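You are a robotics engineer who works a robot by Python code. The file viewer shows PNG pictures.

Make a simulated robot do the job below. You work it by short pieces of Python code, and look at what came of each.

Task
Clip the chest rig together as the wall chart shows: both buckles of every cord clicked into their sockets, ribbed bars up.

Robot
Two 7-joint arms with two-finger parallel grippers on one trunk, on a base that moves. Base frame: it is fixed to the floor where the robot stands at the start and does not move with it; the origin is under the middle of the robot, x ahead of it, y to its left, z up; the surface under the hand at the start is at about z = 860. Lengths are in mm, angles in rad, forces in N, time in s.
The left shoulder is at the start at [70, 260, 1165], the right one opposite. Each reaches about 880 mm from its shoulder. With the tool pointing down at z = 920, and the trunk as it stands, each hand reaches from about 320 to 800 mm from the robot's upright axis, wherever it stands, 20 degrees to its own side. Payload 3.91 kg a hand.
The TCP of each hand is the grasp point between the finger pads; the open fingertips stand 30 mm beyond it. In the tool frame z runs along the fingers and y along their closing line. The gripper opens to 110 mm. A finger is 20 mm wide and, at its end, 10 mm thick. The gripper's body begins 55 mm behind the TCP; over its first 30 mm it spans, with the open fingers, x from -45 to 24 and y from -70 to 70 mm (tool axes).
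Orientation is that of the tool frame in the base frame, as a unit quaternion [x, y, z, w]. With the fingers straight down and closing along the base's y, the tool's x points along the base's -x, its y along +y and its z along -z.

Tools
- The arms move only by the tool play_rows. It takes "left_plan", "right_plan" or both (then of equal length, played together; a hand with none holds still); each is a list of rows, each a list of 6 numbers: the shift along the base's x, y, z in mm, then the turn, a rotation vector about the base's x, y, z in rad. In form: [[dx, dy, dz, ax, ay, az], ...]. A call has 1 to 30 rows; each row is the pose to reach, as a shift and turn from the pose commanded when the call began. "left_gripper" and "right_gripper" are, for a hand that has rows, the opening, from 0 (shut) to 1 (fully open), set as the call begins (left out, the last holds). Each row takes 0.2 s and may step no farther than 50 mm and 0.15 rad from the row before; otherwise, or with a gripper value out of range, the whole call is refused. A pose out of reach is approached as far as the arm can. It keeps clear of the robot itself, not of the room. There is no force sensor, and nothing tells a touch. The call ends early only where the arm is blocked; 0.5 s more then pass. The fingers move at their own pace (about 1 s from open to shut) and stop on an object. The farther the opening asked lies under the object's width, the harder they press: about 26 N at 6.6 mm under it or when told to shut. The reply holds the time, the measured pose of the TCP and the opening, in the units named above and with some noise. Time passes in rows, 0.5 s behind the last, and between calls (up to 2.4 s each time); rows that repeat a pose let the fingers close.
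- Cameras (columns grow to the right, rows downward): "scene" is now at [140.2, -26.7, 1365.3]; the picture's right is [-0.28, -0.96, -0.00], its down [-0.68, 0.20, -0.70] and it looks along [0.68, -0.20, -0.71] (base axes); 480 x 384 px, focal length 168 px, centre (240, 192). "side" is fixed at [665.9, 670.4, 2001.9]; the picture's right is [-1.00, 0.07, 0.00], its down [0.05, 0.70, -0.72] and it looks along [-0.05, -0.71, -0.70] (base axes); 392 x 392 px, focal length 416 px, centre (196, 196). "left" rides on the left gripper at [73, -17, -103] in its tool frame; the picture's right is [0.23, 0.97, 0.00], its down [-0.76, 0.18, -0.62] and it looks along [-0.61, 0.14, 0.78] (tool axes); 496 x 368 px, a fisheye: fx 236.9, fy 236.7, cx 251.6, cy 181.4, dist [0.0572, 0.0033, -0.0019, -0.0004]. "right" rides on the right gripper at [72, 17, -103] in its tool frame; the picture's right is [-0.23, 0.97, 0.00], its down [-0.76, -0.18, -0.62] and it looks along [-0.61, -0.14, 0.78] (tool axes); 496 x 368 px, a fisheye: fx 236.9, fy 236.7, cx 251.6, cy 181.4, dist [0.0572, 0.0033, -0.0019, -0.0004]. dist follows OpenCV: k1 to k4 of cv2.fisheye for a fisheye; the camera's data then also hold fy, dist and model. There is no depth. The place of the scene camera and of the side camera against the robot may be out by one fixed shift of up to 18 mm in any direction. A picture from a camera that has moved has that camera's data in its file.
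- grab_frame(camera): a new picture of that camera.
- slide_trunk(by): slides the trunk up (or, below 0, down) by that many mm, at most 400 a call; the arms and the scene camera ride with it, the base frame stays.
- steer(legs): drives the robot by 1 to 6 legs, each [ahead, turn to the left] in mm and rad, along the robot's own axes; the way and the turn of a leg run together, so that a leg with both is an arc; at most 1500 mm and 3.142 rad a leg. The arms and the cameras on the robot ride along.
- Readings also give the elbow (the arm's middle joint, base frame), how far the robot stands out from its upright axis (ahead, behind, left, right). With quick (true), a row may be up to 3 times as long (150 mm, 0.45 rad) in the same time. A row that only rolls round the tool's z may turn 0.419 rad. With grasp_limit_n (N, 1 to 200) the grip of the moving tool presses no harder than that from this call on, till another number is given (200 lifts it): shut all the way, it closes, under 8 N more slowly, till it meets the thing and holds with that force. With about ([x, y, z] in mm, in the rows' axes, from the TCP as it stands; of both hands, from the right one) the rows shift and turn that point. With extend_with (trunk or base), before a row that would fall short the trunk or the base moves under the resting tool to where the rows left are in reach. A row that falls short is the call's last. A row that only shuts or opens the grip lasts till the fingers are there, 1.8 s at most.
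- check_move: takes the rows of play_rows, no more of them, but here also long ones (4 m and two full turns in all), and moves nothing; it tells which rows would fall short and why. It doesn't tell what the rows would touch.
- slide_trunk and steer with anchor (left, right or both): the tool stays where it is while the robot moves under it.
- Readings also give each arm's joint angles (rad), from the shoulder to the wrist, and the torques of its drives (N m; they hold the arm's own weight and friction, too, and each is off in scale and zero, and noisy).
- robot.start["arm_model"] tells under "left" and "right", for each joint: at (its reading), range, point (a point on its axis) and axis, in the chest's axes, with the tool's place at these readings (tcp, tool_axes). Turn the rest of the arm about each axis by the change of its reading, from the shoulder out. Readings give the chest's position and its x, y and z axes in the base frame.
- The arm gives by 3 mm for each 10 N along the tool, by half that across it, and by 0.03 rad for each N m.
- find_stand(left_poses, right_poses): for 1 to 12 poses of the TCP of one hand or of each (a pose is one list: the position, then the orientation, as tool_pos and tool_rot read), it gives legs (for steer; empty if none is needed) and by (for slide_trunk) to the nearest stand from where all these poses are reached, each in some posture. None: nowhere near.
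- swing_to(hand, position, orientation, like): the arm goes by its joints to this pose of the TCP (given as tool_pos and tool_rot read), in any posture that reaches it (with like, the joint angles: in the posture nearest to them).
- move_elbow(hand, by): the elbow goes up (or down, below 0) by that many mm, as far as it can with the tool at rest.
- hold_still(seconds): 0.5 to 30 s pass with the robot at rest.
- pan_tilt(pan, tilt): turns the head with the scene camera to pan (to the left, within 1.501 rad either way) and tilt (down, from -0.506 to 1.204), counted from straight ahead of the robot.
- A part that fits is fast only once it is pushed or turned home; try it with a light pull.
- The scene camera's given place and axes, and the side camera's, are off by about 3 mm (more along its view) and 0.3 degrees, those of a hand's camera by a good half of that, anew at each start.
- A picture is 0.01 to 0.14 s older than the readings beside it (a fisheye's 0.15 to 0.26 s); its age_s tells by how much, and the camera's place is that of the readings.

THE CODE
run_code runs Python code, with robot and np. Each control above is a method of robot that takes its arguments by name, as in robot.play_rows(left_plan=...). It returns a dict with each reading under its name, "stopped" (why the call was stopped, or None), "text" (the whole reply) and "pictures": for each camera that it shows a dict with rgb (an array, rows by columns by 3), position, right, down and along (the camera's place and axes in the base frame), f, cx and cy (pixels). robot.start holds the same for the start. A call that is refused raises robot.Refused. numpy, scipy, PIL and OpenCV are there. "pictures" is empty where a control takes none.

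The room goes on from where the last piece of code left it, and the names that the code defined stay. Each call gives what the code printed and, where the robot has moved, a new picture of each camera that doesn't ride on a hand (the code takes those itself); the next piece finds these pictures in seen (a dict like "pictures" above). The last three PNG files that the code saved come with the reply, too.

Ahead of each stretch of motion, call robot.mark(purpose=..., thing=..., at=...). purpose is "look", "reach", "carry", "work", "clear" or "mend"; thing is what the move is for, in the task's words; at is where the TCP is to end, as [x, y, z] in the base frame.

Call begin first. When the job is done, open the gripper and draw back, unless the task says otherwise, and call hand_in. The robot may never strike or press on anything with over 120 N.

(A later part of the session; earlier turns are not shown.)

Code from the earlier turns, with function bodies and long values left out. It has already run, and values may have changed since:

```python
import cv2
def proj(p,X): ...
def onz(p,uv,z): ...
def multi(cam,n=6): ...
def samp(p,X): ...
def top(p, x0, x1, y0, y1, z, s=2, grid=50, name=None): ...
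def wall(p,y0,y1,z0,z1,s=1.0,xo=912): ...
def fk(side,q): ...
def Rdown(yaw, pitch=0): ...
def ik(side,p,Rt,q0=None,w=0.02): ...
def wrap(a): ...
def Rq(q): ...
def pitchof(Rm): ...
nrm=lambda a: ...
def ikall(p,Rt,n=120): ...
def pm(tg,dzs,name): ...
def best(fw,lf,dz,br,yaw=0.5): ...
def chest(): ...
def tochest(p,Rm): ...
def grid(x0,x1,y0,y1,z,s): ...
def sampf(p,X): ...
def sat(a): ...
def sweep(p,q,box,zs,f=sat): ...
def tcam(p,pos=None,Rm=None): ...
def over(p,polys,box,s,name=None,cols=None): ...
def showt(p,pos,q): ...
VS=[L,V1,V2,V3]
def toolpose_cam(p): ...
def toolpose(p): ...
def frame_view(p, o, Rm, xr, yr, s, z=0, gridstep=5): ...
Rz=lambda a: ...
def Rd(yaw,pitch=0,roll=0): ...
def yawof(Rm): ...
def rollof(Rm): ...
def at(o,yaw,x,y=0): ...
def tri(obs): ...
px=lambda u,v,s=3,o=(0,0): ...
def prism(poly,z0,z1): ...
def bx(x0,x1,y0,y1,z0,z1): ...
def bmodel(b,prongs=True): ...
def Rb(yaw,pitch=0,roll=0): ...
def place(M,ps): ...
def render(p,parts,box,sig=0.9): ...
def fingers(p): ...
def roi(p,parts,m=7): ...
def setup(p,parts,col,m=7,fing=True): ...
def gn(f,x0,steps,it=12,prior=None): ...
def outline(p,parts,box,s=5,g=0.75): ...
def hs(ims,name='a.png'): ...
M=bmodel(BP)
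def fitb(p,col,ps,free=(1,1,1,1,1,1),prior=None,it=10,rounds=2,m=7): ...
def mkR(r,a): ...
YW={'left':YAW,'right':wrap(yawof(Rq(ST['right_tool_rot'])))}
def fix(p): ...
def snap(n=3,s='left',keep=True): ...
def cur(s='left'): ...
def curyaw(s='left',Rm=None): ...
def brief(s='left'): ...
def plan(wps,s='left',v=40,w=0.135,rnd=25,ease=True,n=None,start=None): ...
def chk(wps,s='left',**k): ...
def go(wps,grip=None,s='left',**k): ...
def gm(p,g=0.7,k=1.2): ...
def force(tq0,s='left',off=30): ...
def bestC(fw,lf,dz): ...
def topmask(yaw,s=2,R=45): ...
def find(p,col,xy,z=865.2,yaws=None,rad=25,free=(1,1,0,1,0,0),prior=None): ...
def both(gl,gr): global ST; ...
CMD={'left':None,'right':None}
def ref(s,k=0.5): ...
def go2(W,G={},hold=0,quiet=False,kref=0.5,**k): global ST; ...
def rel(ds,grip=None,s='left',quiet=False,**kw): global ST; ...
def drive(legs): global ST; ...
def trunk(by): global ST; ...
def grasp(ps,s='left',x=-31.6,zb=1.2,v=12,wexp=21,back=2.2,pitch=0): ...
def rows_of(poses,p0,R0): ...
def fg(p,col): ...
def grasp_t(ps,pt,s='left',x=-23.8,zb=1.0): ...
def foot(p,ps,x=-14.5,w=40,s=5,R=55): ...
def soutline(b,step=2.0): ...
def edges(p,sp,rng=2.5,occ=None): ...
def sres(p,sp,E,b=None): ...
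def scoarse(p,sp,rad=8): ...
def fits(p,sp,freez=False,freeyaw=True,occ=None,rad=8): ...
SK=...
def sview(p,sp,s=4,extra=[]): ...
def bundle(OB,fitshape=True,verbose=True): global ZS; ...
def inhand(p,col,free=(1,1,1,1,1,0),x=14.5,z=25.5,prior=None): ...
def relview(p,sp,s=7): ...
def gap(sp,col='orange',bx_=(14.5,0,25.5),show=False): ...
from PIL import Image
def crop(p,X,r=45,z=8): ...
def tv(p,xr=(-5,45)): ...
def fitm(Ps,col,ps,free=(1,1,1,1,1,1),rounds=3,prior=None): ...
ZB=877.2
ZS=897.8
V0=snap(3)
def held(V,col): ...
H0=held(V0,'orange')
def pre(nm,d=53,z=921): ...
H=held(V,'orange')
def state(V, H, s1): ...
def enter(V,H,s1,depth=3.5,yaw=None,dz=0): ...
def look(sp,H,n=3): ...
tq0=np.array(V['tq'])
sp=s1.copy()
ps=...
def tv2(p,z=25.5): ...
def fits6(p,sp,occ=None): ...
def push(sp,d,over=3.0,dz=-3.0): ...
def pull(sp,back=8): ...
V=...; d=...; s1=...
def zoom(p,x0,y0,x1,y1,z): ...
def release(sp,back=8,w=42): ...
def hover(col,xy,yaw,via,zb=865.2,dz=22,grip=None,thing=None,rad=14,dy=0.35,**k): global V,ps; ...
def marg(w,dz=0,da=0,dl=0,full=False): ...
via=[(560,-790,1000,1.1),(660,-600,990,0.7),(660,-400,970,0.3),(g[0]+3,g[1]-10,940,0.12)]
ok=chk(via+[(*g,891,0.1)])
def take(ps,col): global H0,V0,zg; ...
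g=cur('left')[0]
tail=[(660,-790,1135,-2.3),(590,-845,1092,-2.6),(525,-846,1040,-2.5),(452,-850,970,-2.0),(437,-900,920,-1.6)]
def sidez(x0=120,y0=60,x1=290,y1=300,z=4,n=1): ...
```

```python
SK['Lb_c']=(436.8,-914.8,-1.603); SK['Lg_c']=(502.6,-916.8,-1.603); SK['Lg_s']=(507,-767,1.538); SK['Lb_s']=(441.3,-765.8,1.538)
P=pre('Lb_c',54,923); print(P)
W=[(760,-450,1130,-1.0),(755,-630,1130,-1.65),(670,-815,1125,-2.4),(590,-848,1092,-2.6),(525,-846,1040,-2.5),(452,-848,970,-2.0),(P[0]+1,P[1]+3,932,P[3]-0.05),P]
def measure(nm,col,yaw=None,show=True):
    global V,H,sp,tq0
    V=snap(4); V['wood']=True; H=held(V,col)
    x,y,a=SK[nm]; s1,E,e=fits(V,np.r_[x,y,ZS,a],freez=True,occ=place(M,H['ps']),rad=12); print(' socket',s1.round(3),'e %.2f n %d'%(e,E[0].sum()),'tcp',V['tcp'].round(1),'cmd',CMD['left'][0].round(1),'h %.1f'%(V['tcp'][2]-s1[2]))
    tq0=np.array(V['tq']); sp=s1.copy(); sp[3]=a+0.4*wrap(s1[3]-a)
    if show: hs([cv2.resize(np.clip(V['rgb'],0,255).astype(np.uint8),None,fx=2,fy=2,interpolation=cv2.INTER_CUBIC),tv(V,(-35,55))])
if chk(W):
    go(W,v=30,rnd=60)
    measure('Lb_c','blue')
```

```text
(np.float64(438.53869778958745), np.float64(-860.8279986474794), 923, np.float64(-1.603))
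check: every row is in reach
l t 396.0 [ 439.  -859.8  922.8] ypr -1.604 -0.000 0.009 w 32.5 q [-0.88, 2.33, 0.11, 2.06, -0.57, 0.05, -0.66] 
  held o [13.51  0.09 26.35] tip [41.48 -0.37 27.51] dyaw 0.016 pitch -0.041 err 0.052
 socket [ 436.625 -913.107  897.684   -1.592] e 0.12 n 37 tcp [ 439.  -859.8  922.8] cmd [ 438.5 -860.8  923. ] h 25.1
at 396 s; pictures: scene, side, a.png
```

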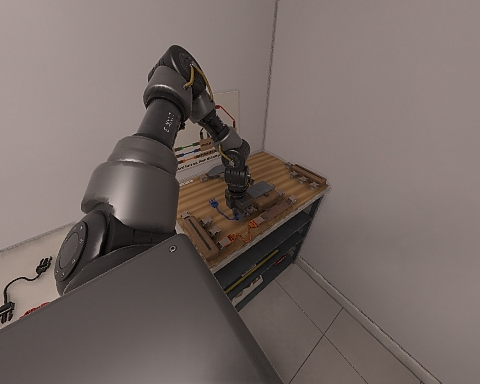

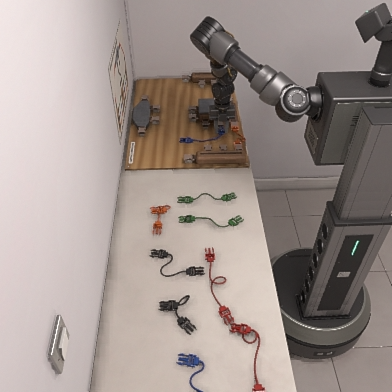

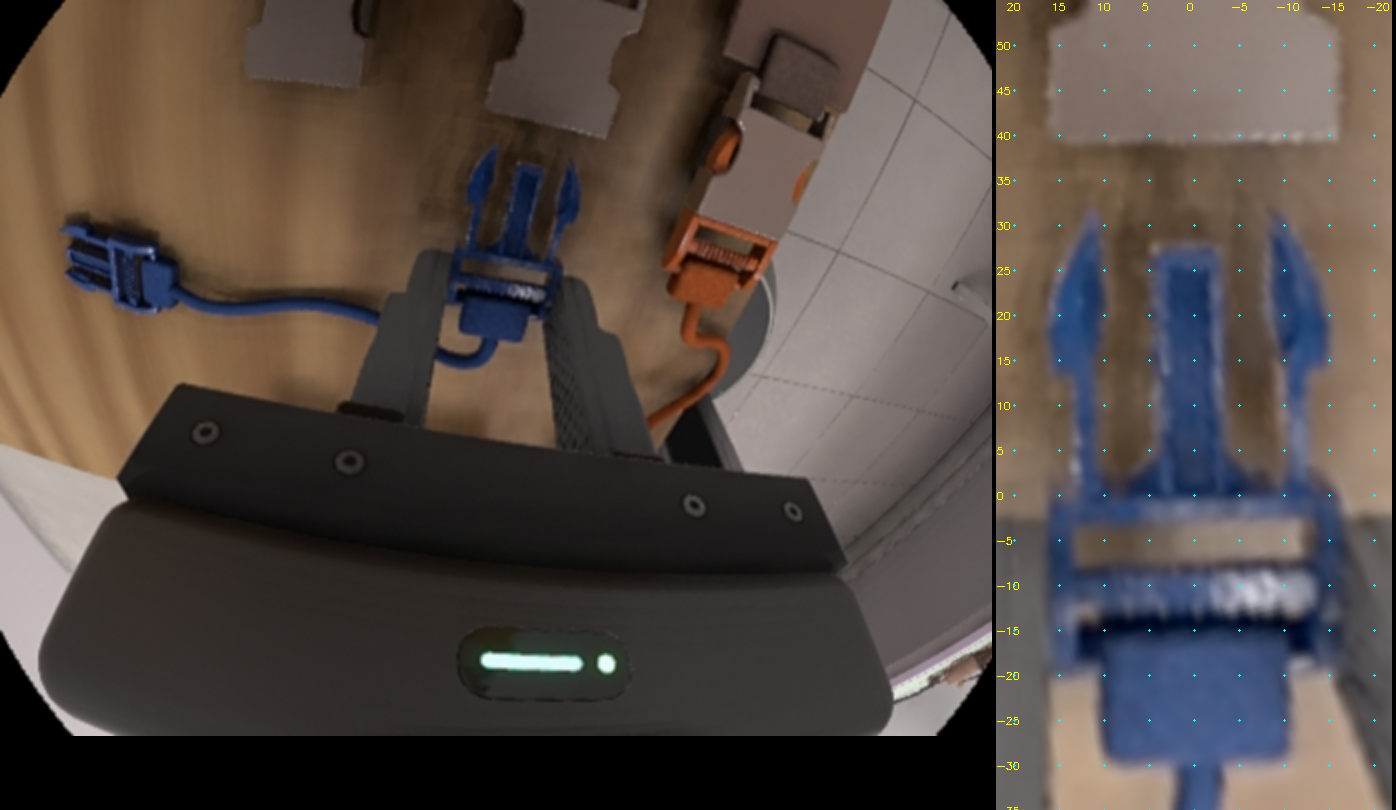

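```python
def prof(p,ys,x0=-36,x1=34,z=25.5):
    xs=np.arange(x0,x1,0.1); X=np.stack([np.repeat(xs[:,None],len(ys),1)+14.5,-np.repeat(np.array(ys,float)[None],len(xs),0),np.full((len(xs),len(ys)),z)],-1)
    uv=proj(p,X@p['R'].T+p['tcp']).astype(np.float32); return xs,cv2.remap(p['rgb'].astype(np.float32),uv[...,0],uv[...,1],cv2.INTER_CUBIC).mean(1)
def edge1(xs,a,lo,hi):
    from scipy.ndimage import gaussian_filter1d
    g=np.linalg.norm(gaussian_filter1d(a,3,axis=0,order=1),axis=1); m=(xs>lo)&(xs<hi); return xs[m][g[m].argmax()]
def feats(p,c=0):
    xs,a=prof(p,c+np.arange(-2,2.1,0.5)); e1=edge1(xs,a,25.8,30)
    xs,a=prof(p,c+np.arange(-9,9.1,0.5)); e2=edge1(xs,a,-6,-2.8)
    xs,a=prof(p,c+np.r_[np.arange(-8.5,-4.4,0.5),np.arange(4.5,8.6,0.5)]); e3=edge1(xs,a,-35,-28)
    return np.round([e1,e2,e3,e1-e2,e2-e3],2)
for i in (72,73,81,85,87,88,93,94,len(VS)-2,len(VS)-1): print(i,feats(VS[i]))
hs([tv2(VS[73]),tv2(V0),tv2(V)])
```

```text
72 [ 26.7  -3.9 -31.6  30.6  27.7]
73 [ 28.3  -3.9 -31.7  32.2  27.8]
81 [ 28.1  -4.1 -31.8  32.2  27.7]
85 [ 26.8  -4.5 -31.3  31.3  26.8]
87 [ 26.6  -4.2 -32.   30.8  27.8]
88 [ 26.6  -4.2 -31.9  30.8  27.7]
93 [ 26.9  -4.2 -32.1  31.1  27.9]
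94 [ 26.1  -4.7 -31.9  30.8  27.2]
97 [ 26.7  -4.2 -32.   30.9  27.8]
98 [ 27.6  -4.4 -32.   32.   27.6]
at 396 s; pictures: a.png
```

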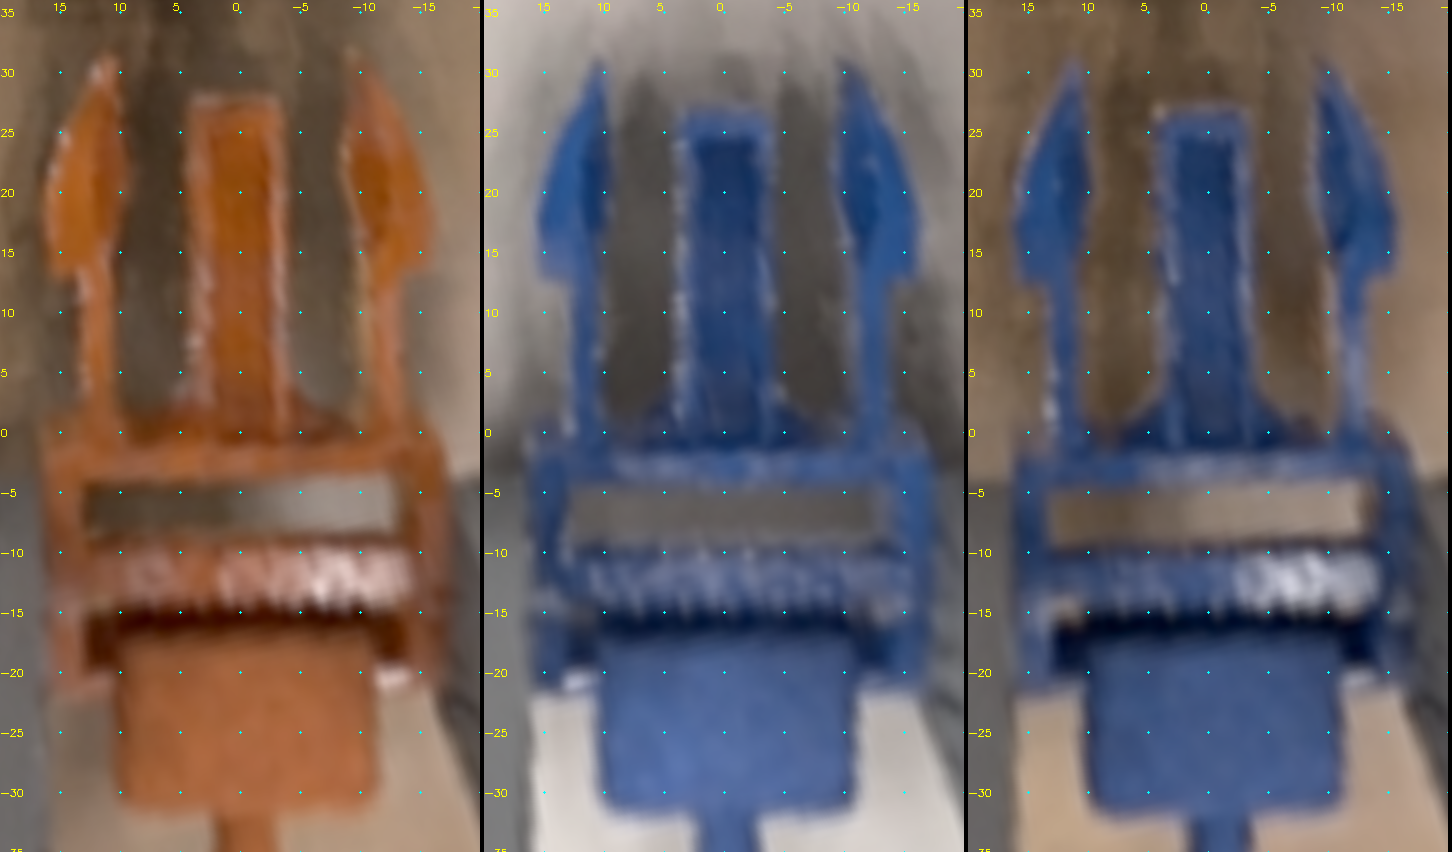

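```python
def std(V,H):
    ft=feats(V,-H['o'][1]); H=dict(H); x=np.clip(ft[1]+4.2,-2.5,2.5)
    H['tip']=np.array([42.3+x,H['tip'][1],29.4]); H['o']=np.array([14.3+x,H['o'][1],27.5]); H['dp']=-0.055; print('  feats',ft); return H
def click(thing,H,dzs=(1.6,1.6,-5,-1.6),dz0=0,go_=True):
    global V,d,s1
    robot.mark(purpose='work',thing=thing,at=[*at(sp,sp[3],-14.3),920])
    ims=[]
    if go_: enter(V,H,sp,depth=4,dz=dz0)
    V,s1,d=look(sp,H); ims.append(tv2(V))
    for z in dzs:
        if d[0]>-1.3: break
        n=max(2,int(abs(z)/0.7)); rel([(0,0,z*(i+1)/n) for i in range(n)],quiet=True); V,s1,d=look(sp,H); ims=[ims[0],tv2(V)]
    if d[0]<=-1.3: hs(ims); print('NOT IN'); return False
    push(sp,d,dz=float(np.clip(-3.2-d[2]*0.7,-5,-1.5))); V,s1,d=look(sp,H); ims=[ims[-1],tv2(V)]
    if d[0]<27.3: hs(ims); print('NOT HOME'); return False
    pull(sp); V,s1,d=look(sp,H); ims.append(tv2(V)); hs(ims); print('HOLDS' if d[0]>27 else 'CAME OUT'); return d[0]>27
H=std(V,H)
click('blue cord buckle into the pouch socket',H,dzs=(1.6,))
```

```text
feats [ 27.6  -4.4 -32.   32.   27.6]
  tip in socket [-11.25   0.77   0.58] dyaw -0.011
  tip in socket [ 0.24 -0.79 -1.42] face at -27.8 tcp z 922.3 cmd 922.4 pitch 0.000 sz 899.2 F [0.  0.  0.6] e 0.19
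  tip in socket [29.17 -0.05 -2.13] face at 1.2 tcp z 919.6 cmd 920.2 pitch -0.004 sz 897.0 F [8.2 2.4 0. ] e 0.22
  tip in socket [29.32 -0.06 -1.69] face at 1.3 tcp z 919.4 cmd 920.2 pitch 0.012 sz 897.1 F [-5.8 -1.5  3.4] e 0.18
HOLDS
at 399 s; pictures: scene, side, a.png
```

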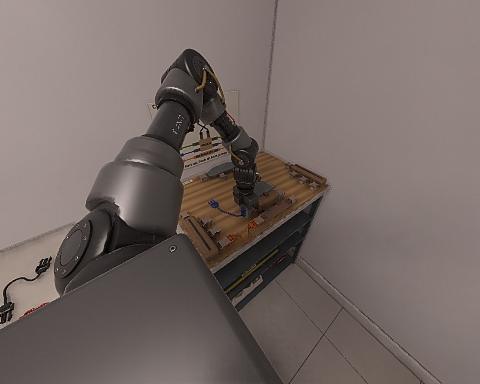

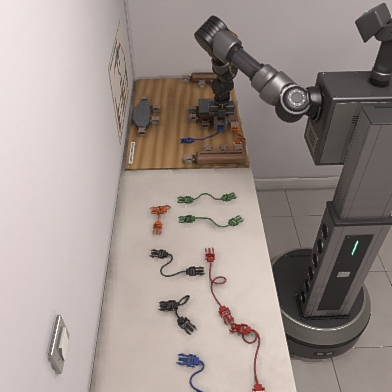

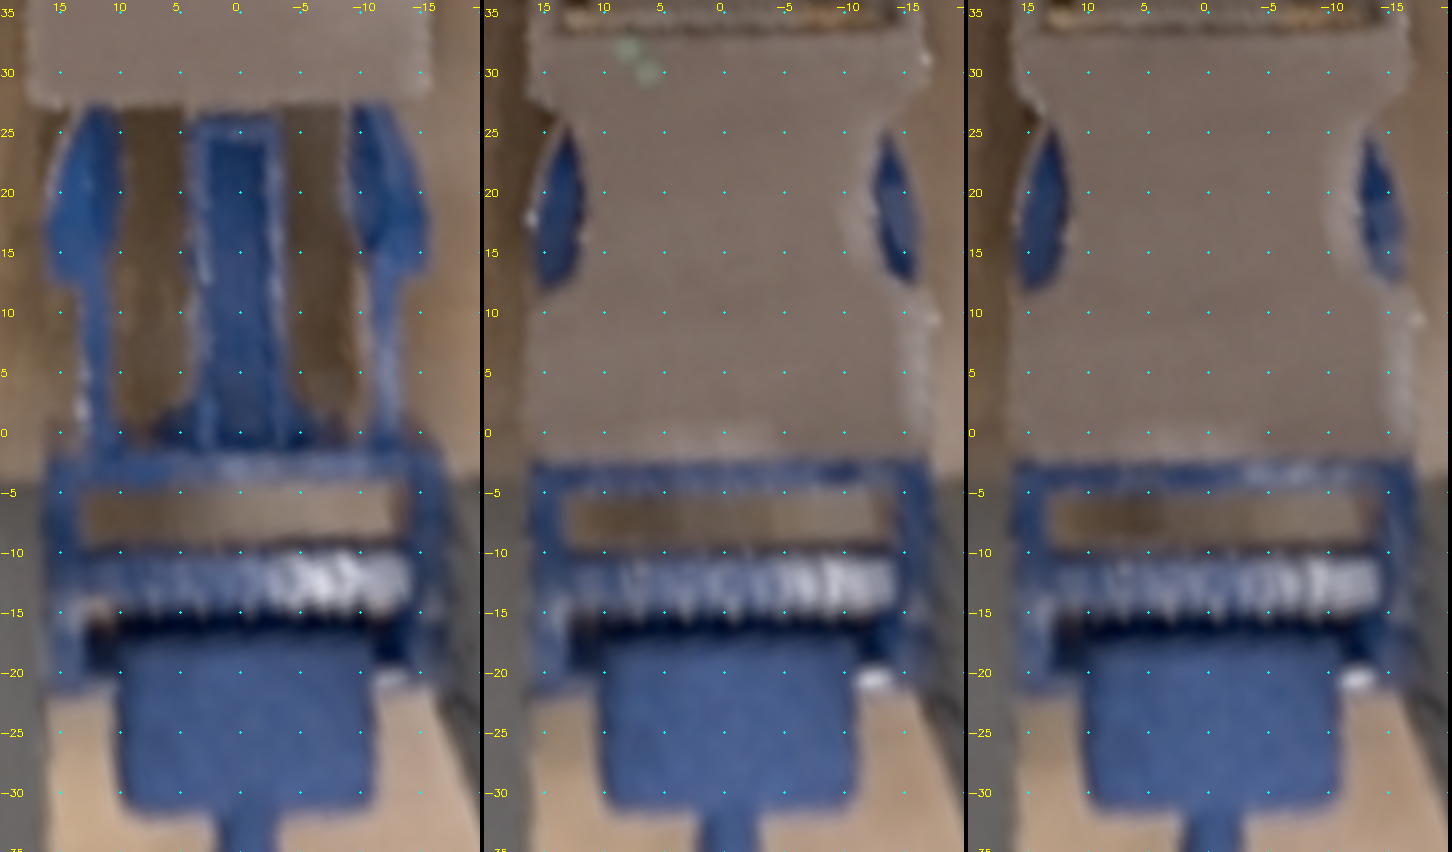

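```python
q=find(V,'blue',(595,-840),z=ZB,yaws=(-0.7,0.7),rad=35)
g=at(q,q[3],-14.5)
p0=release(sp)
hover('blue',q[:2],q[3],[(p0[0],p0[1]+2,950,YW['left']),(g[0]-25,g[1]-5,955,q[3]-0.3)],zb=ZB,rnd=25,thing='other buckle of the blue cord')
```

```text
fit [594.722, -833.113, 877.2, -0.036, 0.0, 0.0] err 0.037
l t 403.4 [ 581.1 -832.7  924.3] ypr -0.038 -0.000 0.000 w 42.1 q [-0.65, 2.0, -0.02, 1.8, -0.8, 0.17, 0.44] 
fit [594.218, -836.196, 877.2, 0.009, 0.0, 0.0] err 0.023
  6dof [594.085, -836.259, 876.712, 0.008, -0.028, 0.02] 0.023
at 403 s; pictures: scene, side, a.png
```

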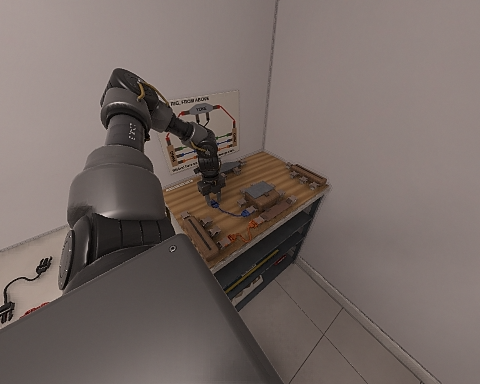

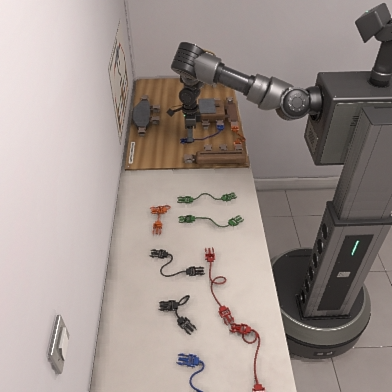

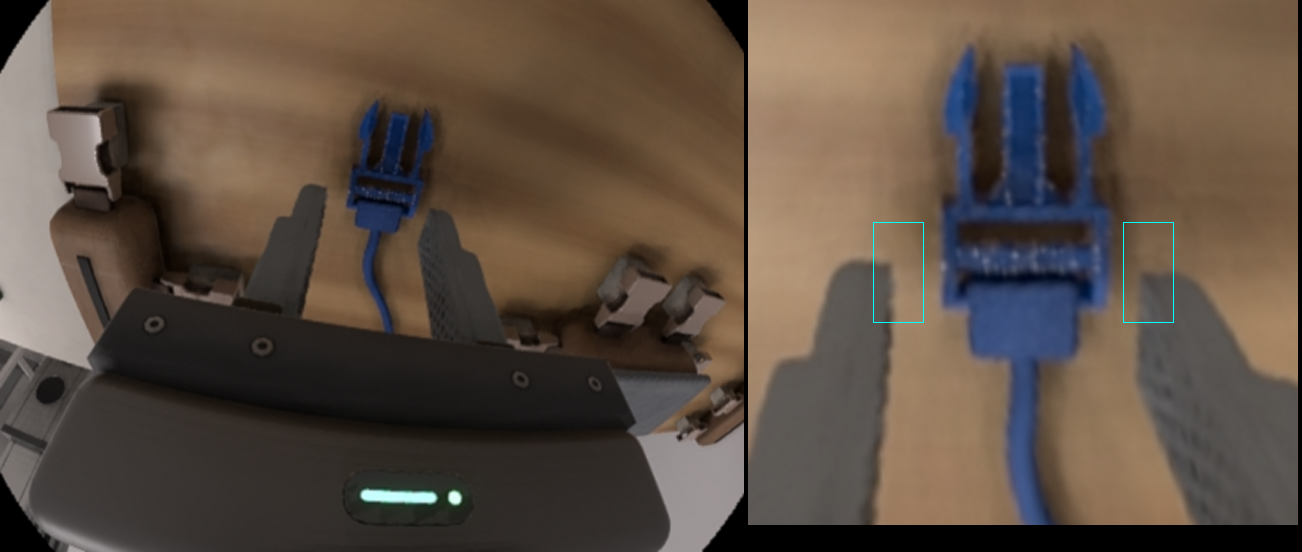

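```python
take(ps,'blue')
P=pre('Lb_s',54,zg+31.7); print(P)
robot.mark(purpose='carry',thing='other buckle of the blue cord',at=list(P[:3]))
p0=cur('left')[0]
W=[(p0[0]-8,p0[1],930,0.03),(505,-830,936,0.7),(P[0]+6,P[1]-3,929,P[3]-0.08),P]
if chk(W):
    go(W,rnd=20,v=30)
    measure('Lb_s','blue'); H=std(V,H)
    Image.open('a.png').save('b.png')
    dd=state(V,H,sp); print(dd)
    if abs(dd[1])<5 and abs(dd[2])<3 and -16<dd[0]<-5: click('blue cord buckle into the left strap socket',H,dzs=(1.6,))
```

```text
l t 404.9 [ 578.2 -835.7  904.6] ypr 0.007 -0.001 0.001 w 32.4 q [-0.76, 1.99, 0.03, 1.78, -0.76, 0.15, 0.48] 
  held o [14.57  0.07 26.24] tip [4.255e+01 3.000e-02 2.722e+01] dyaw 0.002 pitch -0.035 err 0.035
  grasp height (bench-equivalent) 892.6 cmd 891.2
(np.float64(439.52931581728376), np.float64(-819.7709614285782), np.float64(924.2637465753212), np.float64(1.5380000000000003))
check: every row is in reach
l t 408.1 [ 438.5 -821.1  925.6] ypr 1.539 0.005 0.001 w 32.4 q [-0.87, 2.09, 0.3, 2.18, -0.87, -0.06, 2.47] 
  held o [14.57  0.36 26.76] tip [42.55  0.72 27.72] dyaw -0.013 pitch -0.034 err 0.032
 socket [ 441.456 -767.154  899.348    1.54 ] e 0.17 n 37 tcp [ 438.5 -821.1  925.6] cmd [ 439.5 -819.8  924.3] h 26.2
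  feats [ 27.5  -3.4 -30.8  30.9  27.4]
[-10.73406709   0.50249917   1.95306558]
  tip in socket [-10.73   0.5    1.95] dyaw 0.012
  tip in socket [0.23 0.16 0.52] face at -27.8 tcp z 922.1 cmd 922.3 pitch 0.006 sz 897.4 F [ 0.3  0.2 -1.1] e 0.14
  tip in socket [28.62 -0.25 -3.99] face at 0.6 tcp z 921.1 cmd 918.7 pitch -0.005 sz 900.4 F [ 8.6  3.  -7.4] e 0.12
  tip in socket [29.09 -0.31 -2.26] face at 1.1 tcp z 920.4 cmd 918.7 pitch 0.007 sz 898.5 F [ -6.1   2.2 -12. ] e 0.18
HOLDS
at 412 s; pictures: scene, side, b.png, a.png
```

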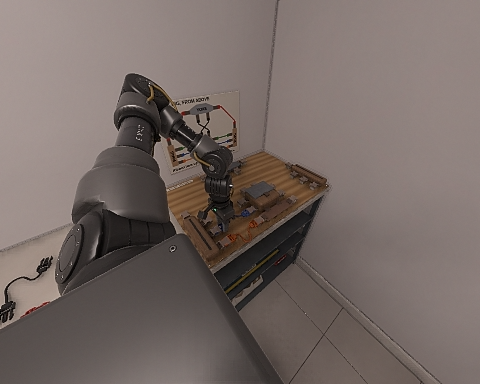

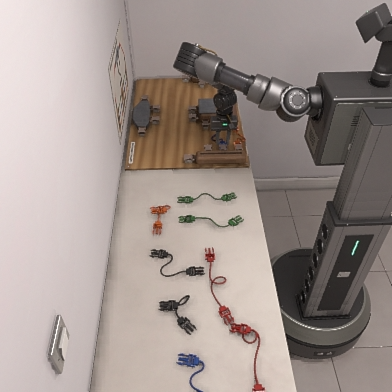

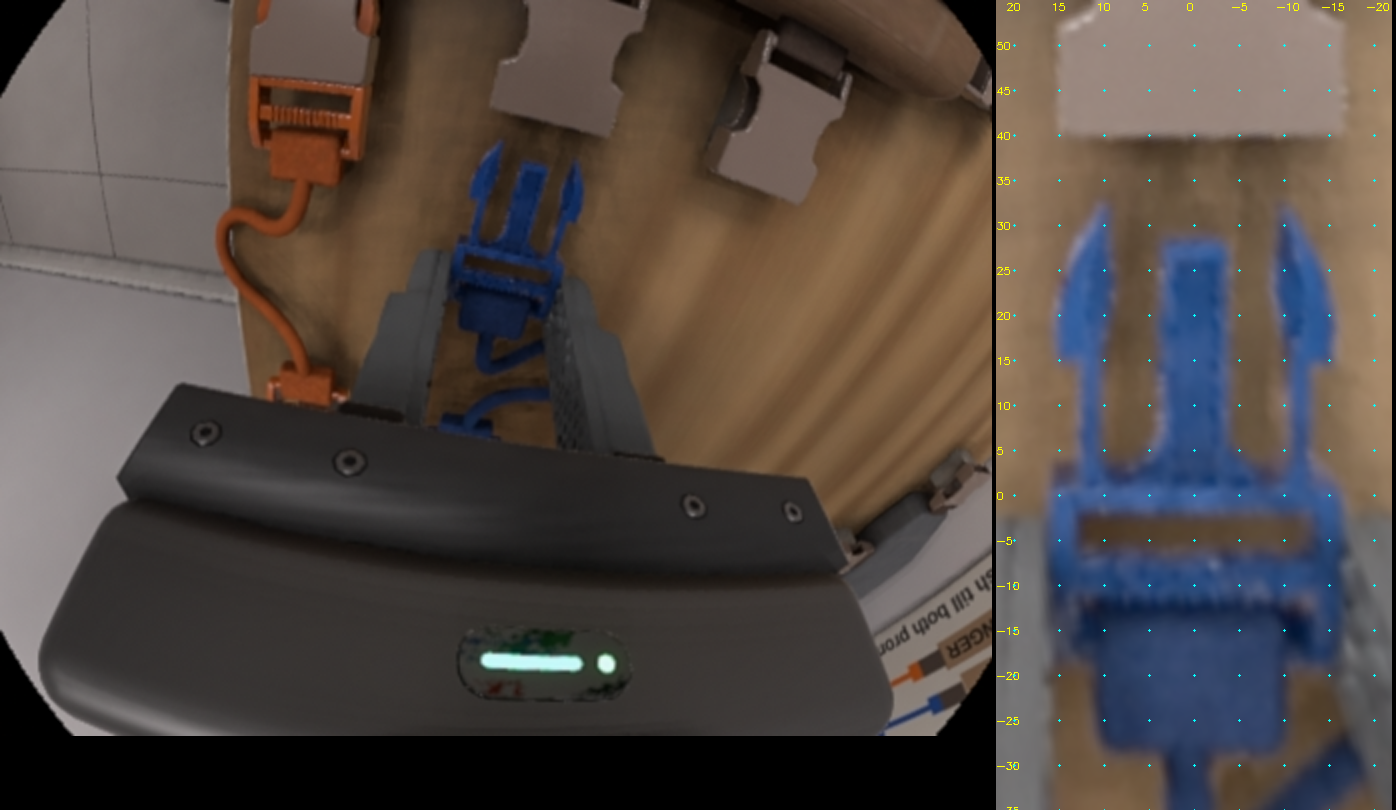

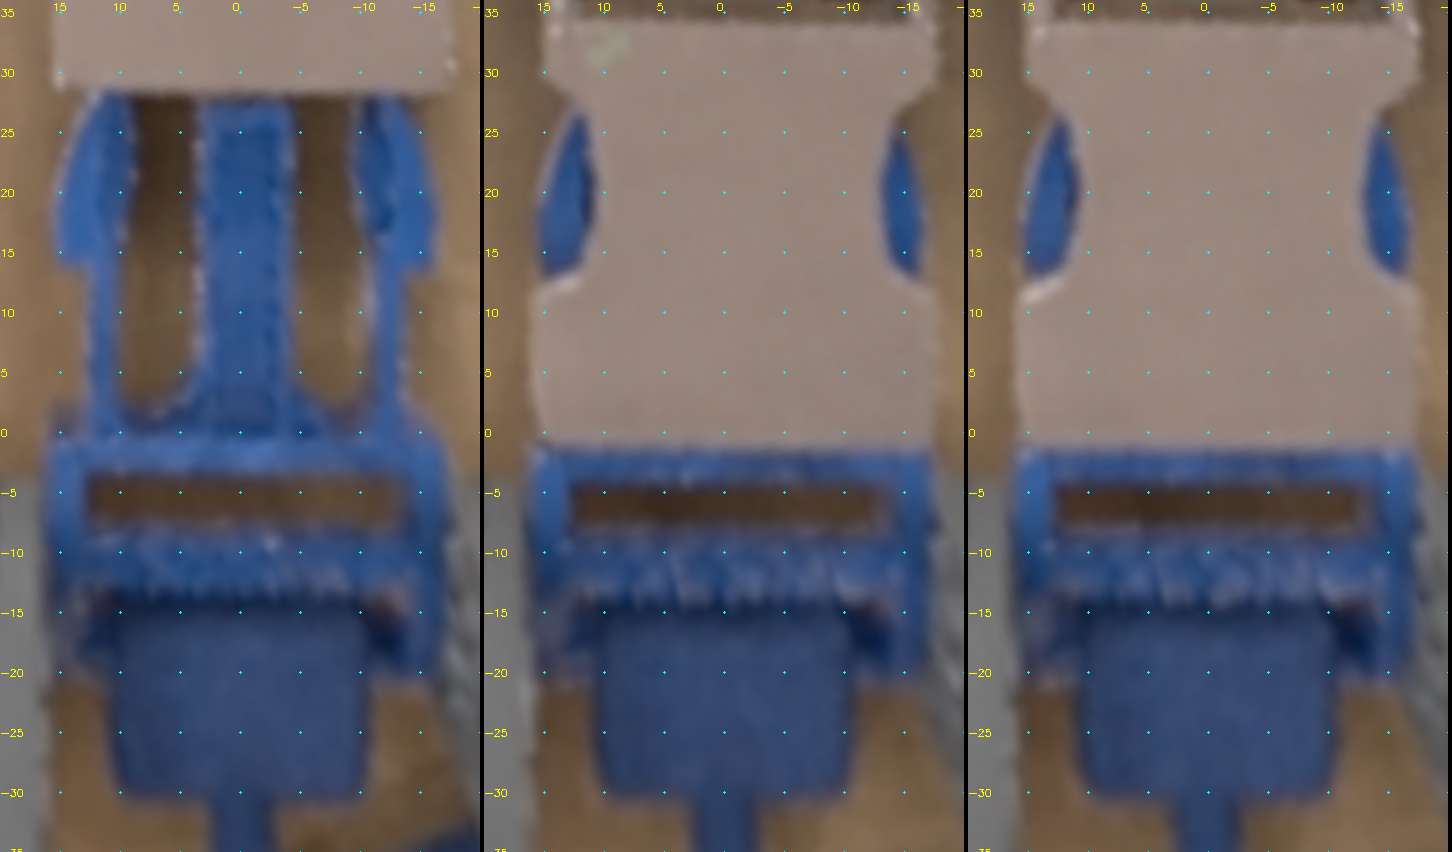

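```python
def click(thing,H,dzs=(1.6,),dz0=0,go_=True):
    global V,d,s1
    robot.mark(purpose='work',thing=thing,at=[*at(sp,sp[3],-14.3),920])
    ims=[]
    if go_: enter(V,H,sp,depth=4,dz=dz0)
    V,s1,d=look(sp,H); ims.append(tv2(V))
    for z in dzs:
        if d[0]>-1.3: break
        n=max(2,int(abs(z)/0.7)); rel([(0,0,z*(i+1)/n) for i in range(n)],quiet=True); V,s1,d=look(sp,H); ims=[ims[0],tv2(V)]
    if d[0]<=-1.3: hs(ims); print('NOT IN'); return False
    push(sp,d,dz=float(np.clip(-2.4-d[2]*0.4,-4,-1.5))); V,s1,d=look(sp,H); ims=[ims[-1],tv2(V)]
    if d[0]<27.3: hs(ims); print('NOT HOME'); return False
    pull(sp); V,s1,d=look(sp,H); ims.append(tv2(V)); hs(ims); print('HOLDS' if d[0]>27 else 'CAME OUT'); return d[0]>27
p0=cur('left')[0]
g=at((621,-474),-0.05,-14.5)
via=[(p0[0],p0[1],965,YW['left']),(570,-770,975,1.0),(650,-600,965,0.4),(g[0]+6,g[1]-12,940,-0.02)]
ok=chk(via+[(*g,891,-0.05)])
for mid in ([(g[0]+5,g[1],980,-0.05),(680,-480,1090,-0.3),(750,-520,1130,-0.8),(755,-650,1130,-1.65)],):
    chk(via+[(*g,891,-0.05)]+mid+[(710,-810,1125,-2.4),(655,-850,1092,-2.6),(590,-848,1040,-2.5),(517,-850,970,-2.0),(503,-902,920,-1.6)])
```

```text
check: every row is in reach
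check: every row is in reach
at 412 s; pictures: scene, side
```

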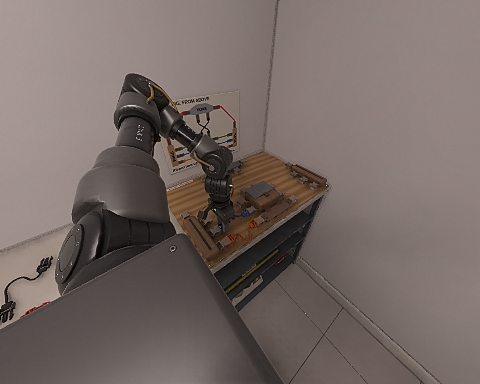

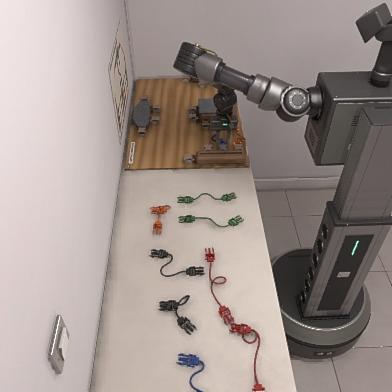

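```python
p0=release(sp)
hover('green',(621,-474),-0.05,[(p0[0],p0[1],965,YW['left'])]+via[1:],rnd=45,v=45)
```

```text
l t 416.1 [ 606.5 -472.3  913.2] ypr -0.046 -0.002 0.003 w 42.3 q [0.54, 2.2, -1.92, 2.15, -0.24, -0.03, -0.22] 
fit [620.666, -472.398, 865.2, -0.088, 0.0, 0.0] err 0.019
  6dof [621.01, -472.348, 865.869, -0.092, -0.036, -0.012] 0.019
at 416 s; pictures: scene, side, a.png
```

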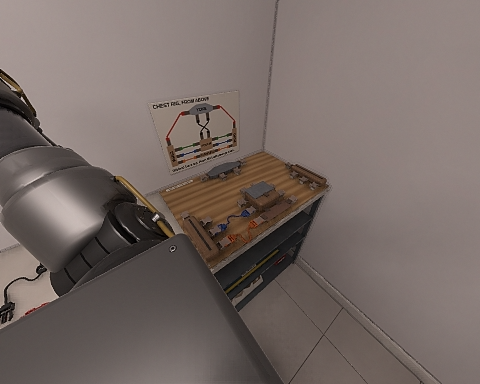

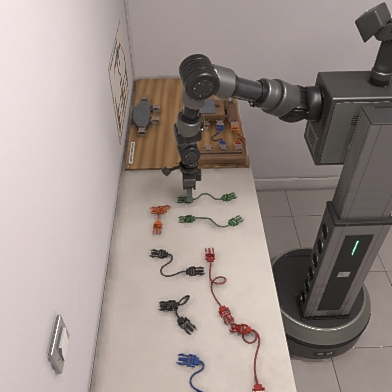

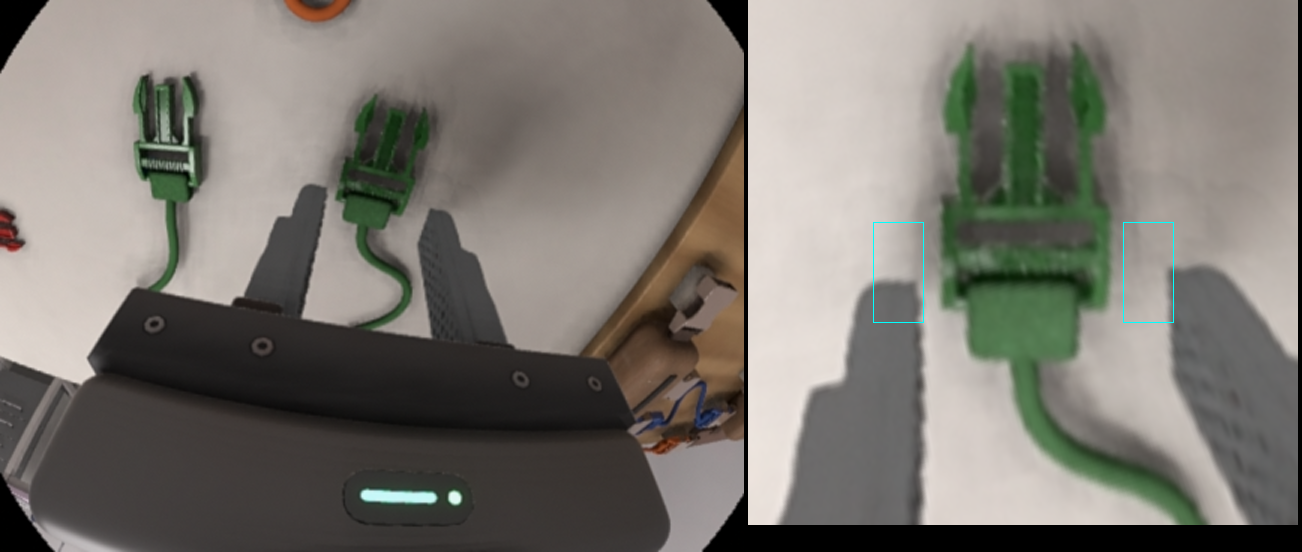

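```python
take(ps,'green')
g=cur('left')[0]
P=pre('Lg_c',54,zg+31.5); print(P)
robot.mark(purpose='carry',thing='green cord',at=list(P[:3]))
W=[(g[0]+2,g[1],975,-0.09),(655,-495,1080,-0.3),(740,-545,1125,-0.8),(752,-660,1125,-1.65),(712,-815,1115,-2.4),(652,-850,1078,-2.6),(585,-848,1025,-2.5),(517,-850,962,-2.0),(P[0]+1,P[1]+3,932,P[3]-0.05),P]
if chk(W):
    go(W,v=30,rnd=60)
    measure('Lg_c','green'); H=std(V,H); print(state(V,H,sp))
```

```text
l t 418.2 [ 607.2 -471.7  891.1] ypr -0.091 -0.000 -0.003 w 32.3 q [0.56, 2.14, -1.97, 2.13, -0.21, -0.07, -0.26] 
  held o [15.67  0.29 25.33] tip [43.65  0.33 26.36] dyaw -0.001 pitch -0.037 err 0.029
  grasp height (bench-equivalent) 891.1 cmd 891.2
(np.float64(504.33869778958746), np.float64(-862.8279986474794), np.float64(922.6341945493486), np.float64(-1.603))
check: every row is in reach
l t 426.6 [ 504.7 -863.1  923.1] ypr -1.605 0.005 0.003 w 32.4 q [-0.82, 2.27, -0.04, 1.93, -0.51, 0.14, -0.83] 
  held o [14.96  0.1  26.7 ] tip [42.94 -0.17 27.92] dyaw 0.010 pitch -0.044 err 0.062
 socket [ 504.145 -916.301  900.776   -1.594] e 0.21 n 37 tcp [ 504.7 -863.1  923.1] cmd [ 504.3 -862.8  922.6] h 22.4
  feats [ 26.1  -2.9 -30.4  29.   27.5]
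[-9.41943494 -1.10782037 -1.89424842]
at 427 s; pictures: scene, side, a.png
```

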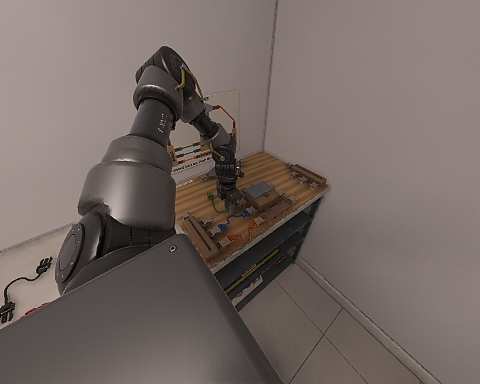

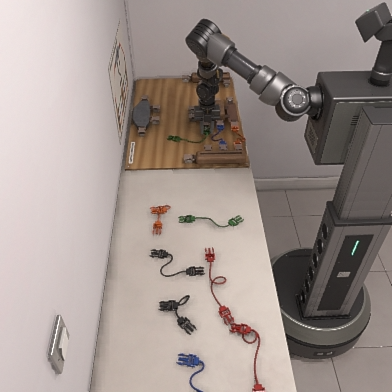

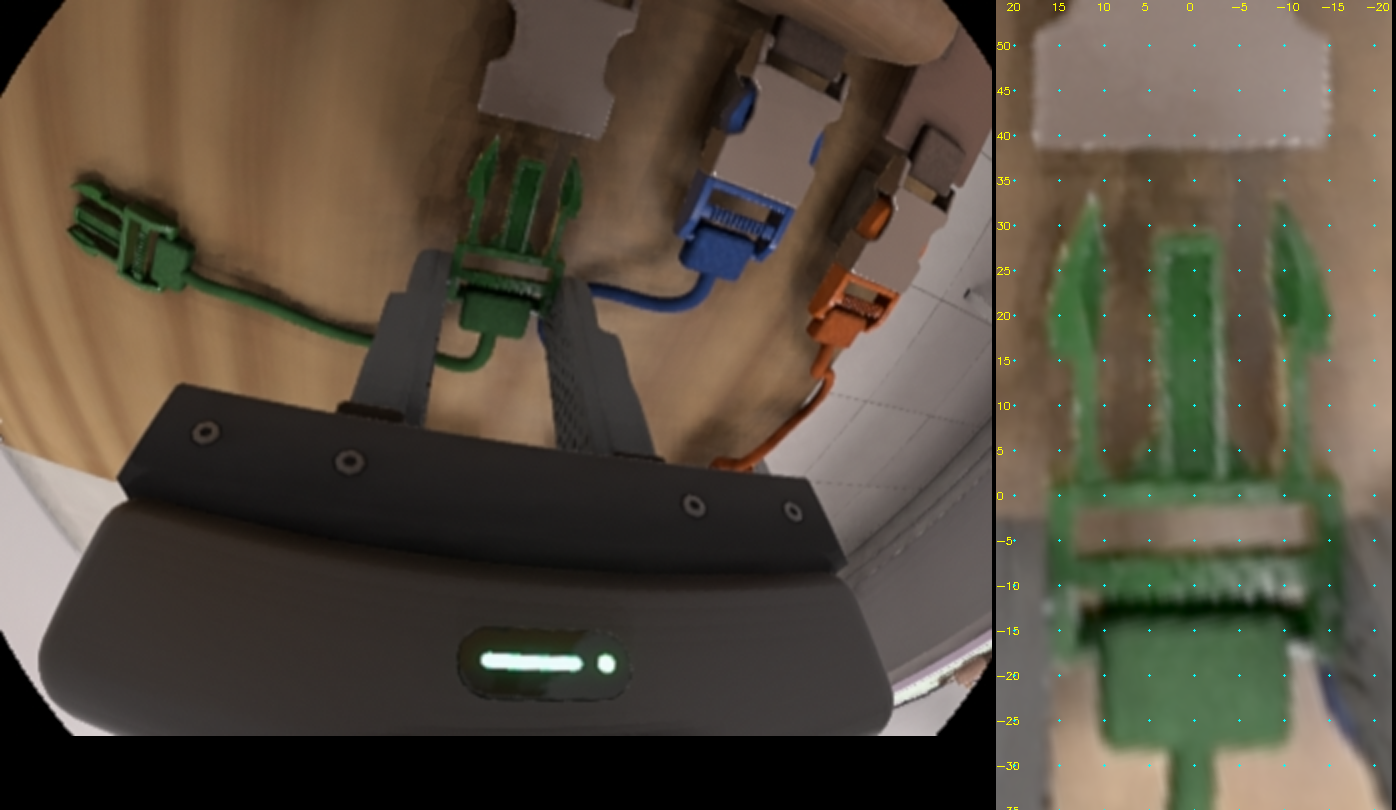

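```python
ZS=898.2
def measure(nm,col,show=True,rad=12,resnap=True,wy=0.4):
    global V,H,sp,tq0
    if resnap: V=snap(4); V['wood']=True
    H=std(V,held(V,col))
    x,y,a=SK[nm]; occ=place(M,H['ps']); s1,E,e=fits(V,np.r_[x,y,ZS,a],freez=True,occ=occ,rad=rad); z1=s1[2]
    s1[2]=ZS+0.35*np.clip(z1-ZS,-3,3); s1,E,e=fits(V,s1,occ=occ,rad=3)
    tq0=np.array(V['tq']); sp=s1.copy(); sp[3]=a+wy*wrap(s1[3]-a); dd=state(V,H,sp)
    print(' socket',s1.round(3),'free z %.1f e %.2f n %d'%(z1,e,E[0].sum()),'tcp',V['tcp'].round(1),'cmd',CMD['left'][0].round(1),'tip',dd.round(1))
    if show: hs([cv2.resize(np.clip(V['rgb'],0,255).astype(np.uint8),None,fx=2,fy=2,interpolation=cv2.INTER_CUBIC),tv(V,(-35,55))],'b.png')
    return abs(dd[1])<5 and abs(dd[2])<3 and -17<dd[0]<-5 and e<0.4 and E[0].sum()>25 and 27.2<feats(V,-H['o'][1])[4]<28.3
if measure('Lg_c','green',show=False): click('green cord buckle into the pouch socket',H)
```

```text
held o [14.92  0.1  26.72] tip [42.89 -0.15 28.  ] dyaw 0.009 pitch -0.046 err 0.063
  feats [ 26.1  -2.9 -30.4  29.   27.5]
 socket [ 503.94  -916.029  899.109   -1.593] free z 900.8 e 0.22 n 37 tcp [ 504.7 -863.1  923.1] cmd [ 504.3 -862.8  922.6] tip [-9.2 -0.9 -0.2]
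  tip in socket [-9.15 -0.91 -0.23] dyaw -0.003
  tip in socket [-2.8   0.71  1.65] face at -30.8 tcp z 921.9 cmd 922.9 pitch -0.001 sz 895.7 F [ 5.9  0.2 -0.9] e 0.19
  tip in socket [ 1.77  0.14 -0.15] face at -26.2 tcp z 922.2 cmd 924.5 pitch -0.001 sz 897.8 F [-0.1  0.9  4.8] e 0.26
  tip in socket [26.83  0.04 -1.59] face at -1.2 tcp z 921.5 cmd 922.1 pitch -0.003 sz 898.5 F [7.9 2.1 3.3] e 0.16
NOT HOME
at 430 s; pictures: scene, side, a.png
```

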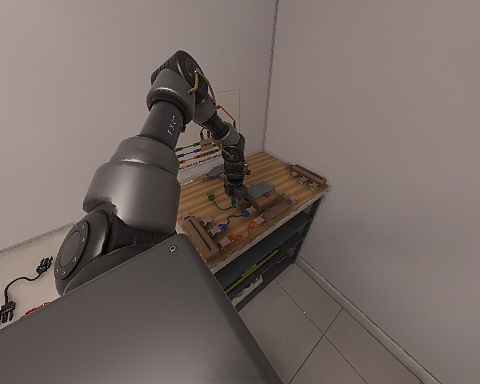

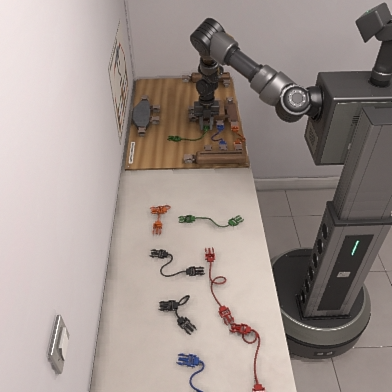

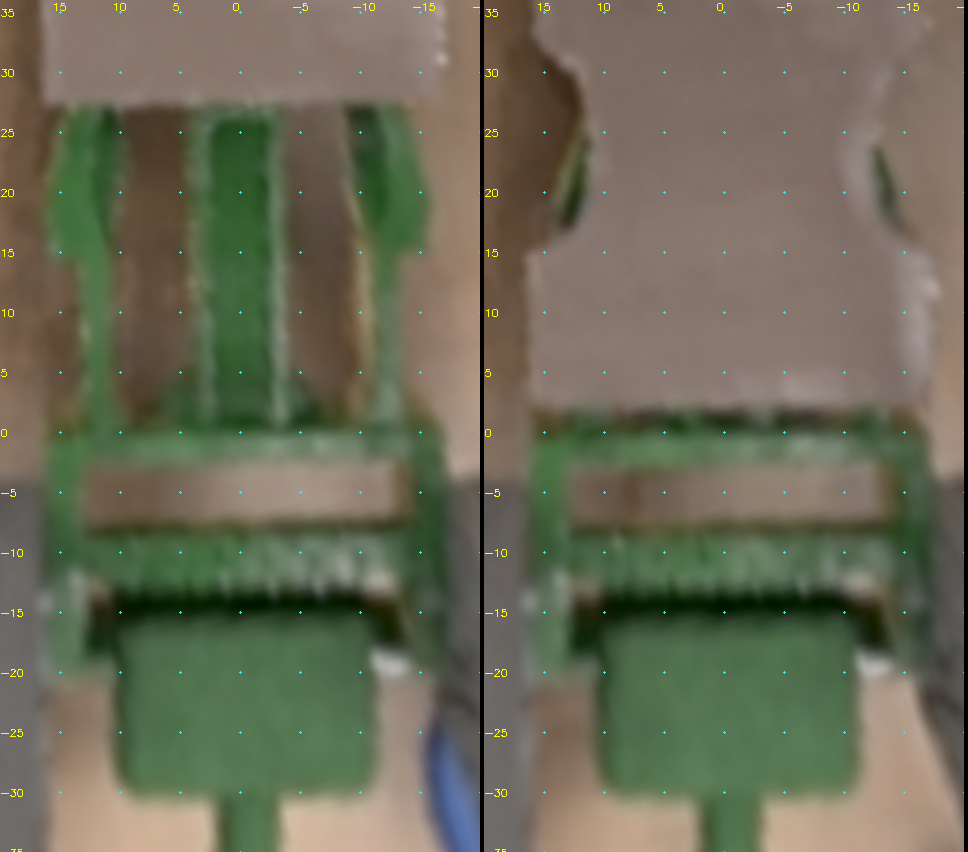

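```python
f=Rz(sp[3])[:,0]
rel([f*2.5+[0,0,-0.6],f*4.5+[0,0,-1]],quiet=True)
V,s1,d=look(sp,H); ims=[tv2(V)]
if d[0]>28:
    pull(sp,9); V,s1,d=look(sp,H); ims.append(tv2(V))
hs(ims)
def click(thing,H,dzs=(1.6,),dz0=0.4,go_=True):
    global V,d,s1
    robot.mark(purpose='work',thing=thing,at=[*at(sp,sp[3],-14.3),920])
    ims=[]
    if go_: enter(V,H,sp,depth=4,dz=dz0)
    V,s1,d=look(sp,H); ims.append(tv2(V))
    for z in dzs:
        if d[0]>-1.3: break
        n=max(2,int(abs(z)/0.7)); rel([(0,0,z*(i+1)/n) for i in range(n)],quiet=True); V,s1,d=look(sp,H); ims=[ims[0],tv2(V)]
    if d[0]<=-1.3: hs(ims); print('NOT IN'); return False
    push(sp,d,over=5.5,dz=float(np.clip(-2.5-d[2]*0.4,-4,-1.5))); V,s1,d=look(sp,H); ims=[ims[-1],tv2(V)]
    if d[0]<27.9: hs(ims); print('NOT HOME'); return False
    pull(sp,10); V,s1,d=look(sp,H); ims.append(tv2(V)); hs(ims); print('HOLDS' if d[0]>27.5 else 'CAME OUT'); return d[0]>27.5
```

```text
tip in socket [29.17  0.04 -2.39] face at 1.2 tcp z 919.7 cmd 921.1 pitch -0.010 sz 897.1 F [11.2  3.6  5.8] e 0.11
  tip in socket [ 2.926e+01  1.000e-02 -2.260e+00] face at 1.3 tcp z 919.6 cmd 921.1 pitch 0.004 sz 897.6 F [-1.5  2.8  7.5] e 0.08
at 431 s; pictures: scene, side, a.png
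```

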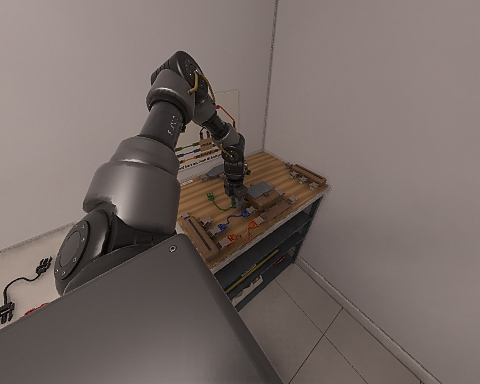

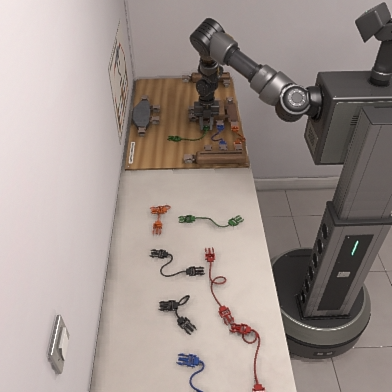

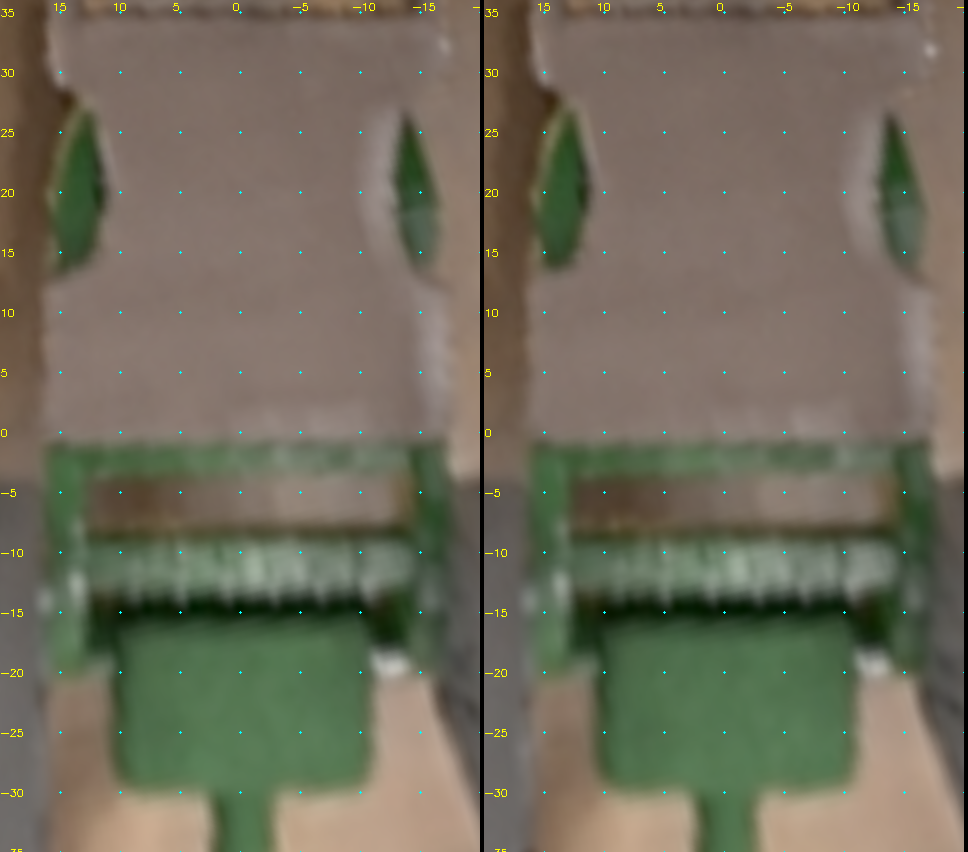

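```python
q=find(V,'green',(645,-860),z=ZB,yaws=(-0.8,0.7),rad=35)
g=at(q,q[3],-14.5)
p0=release(sp,back=6)
hover('green',q[:2],q[3],[(p0[0],p0[1]+2,950,YW['left']),(g[0]-25,g[1]-5,955,q[3]-0.3)],zb=ZB,rnd=25,thing='other buckle of the green cord')
```

```text
fit [651.049, -853.504, 877.2, -0.398, 0.0, 0.0] err 0.061
l t 434.8 [ 638.4 -846.9  924.7] ypr -0.399 -0.001 0.002 w 42.3 q [-0.73, 2.03, -0.06, 1.58, -0.72, 0.33, -0.05] 
fit [650.217, -854.297, 877.2, -0.32, 0.0, 0.0] err 0.029
  6dof [649.98, -854.293, 876.487, -0.321, -0.027, -0.043] 0.027
at 435 s; pictures: scene, side, a.png
```

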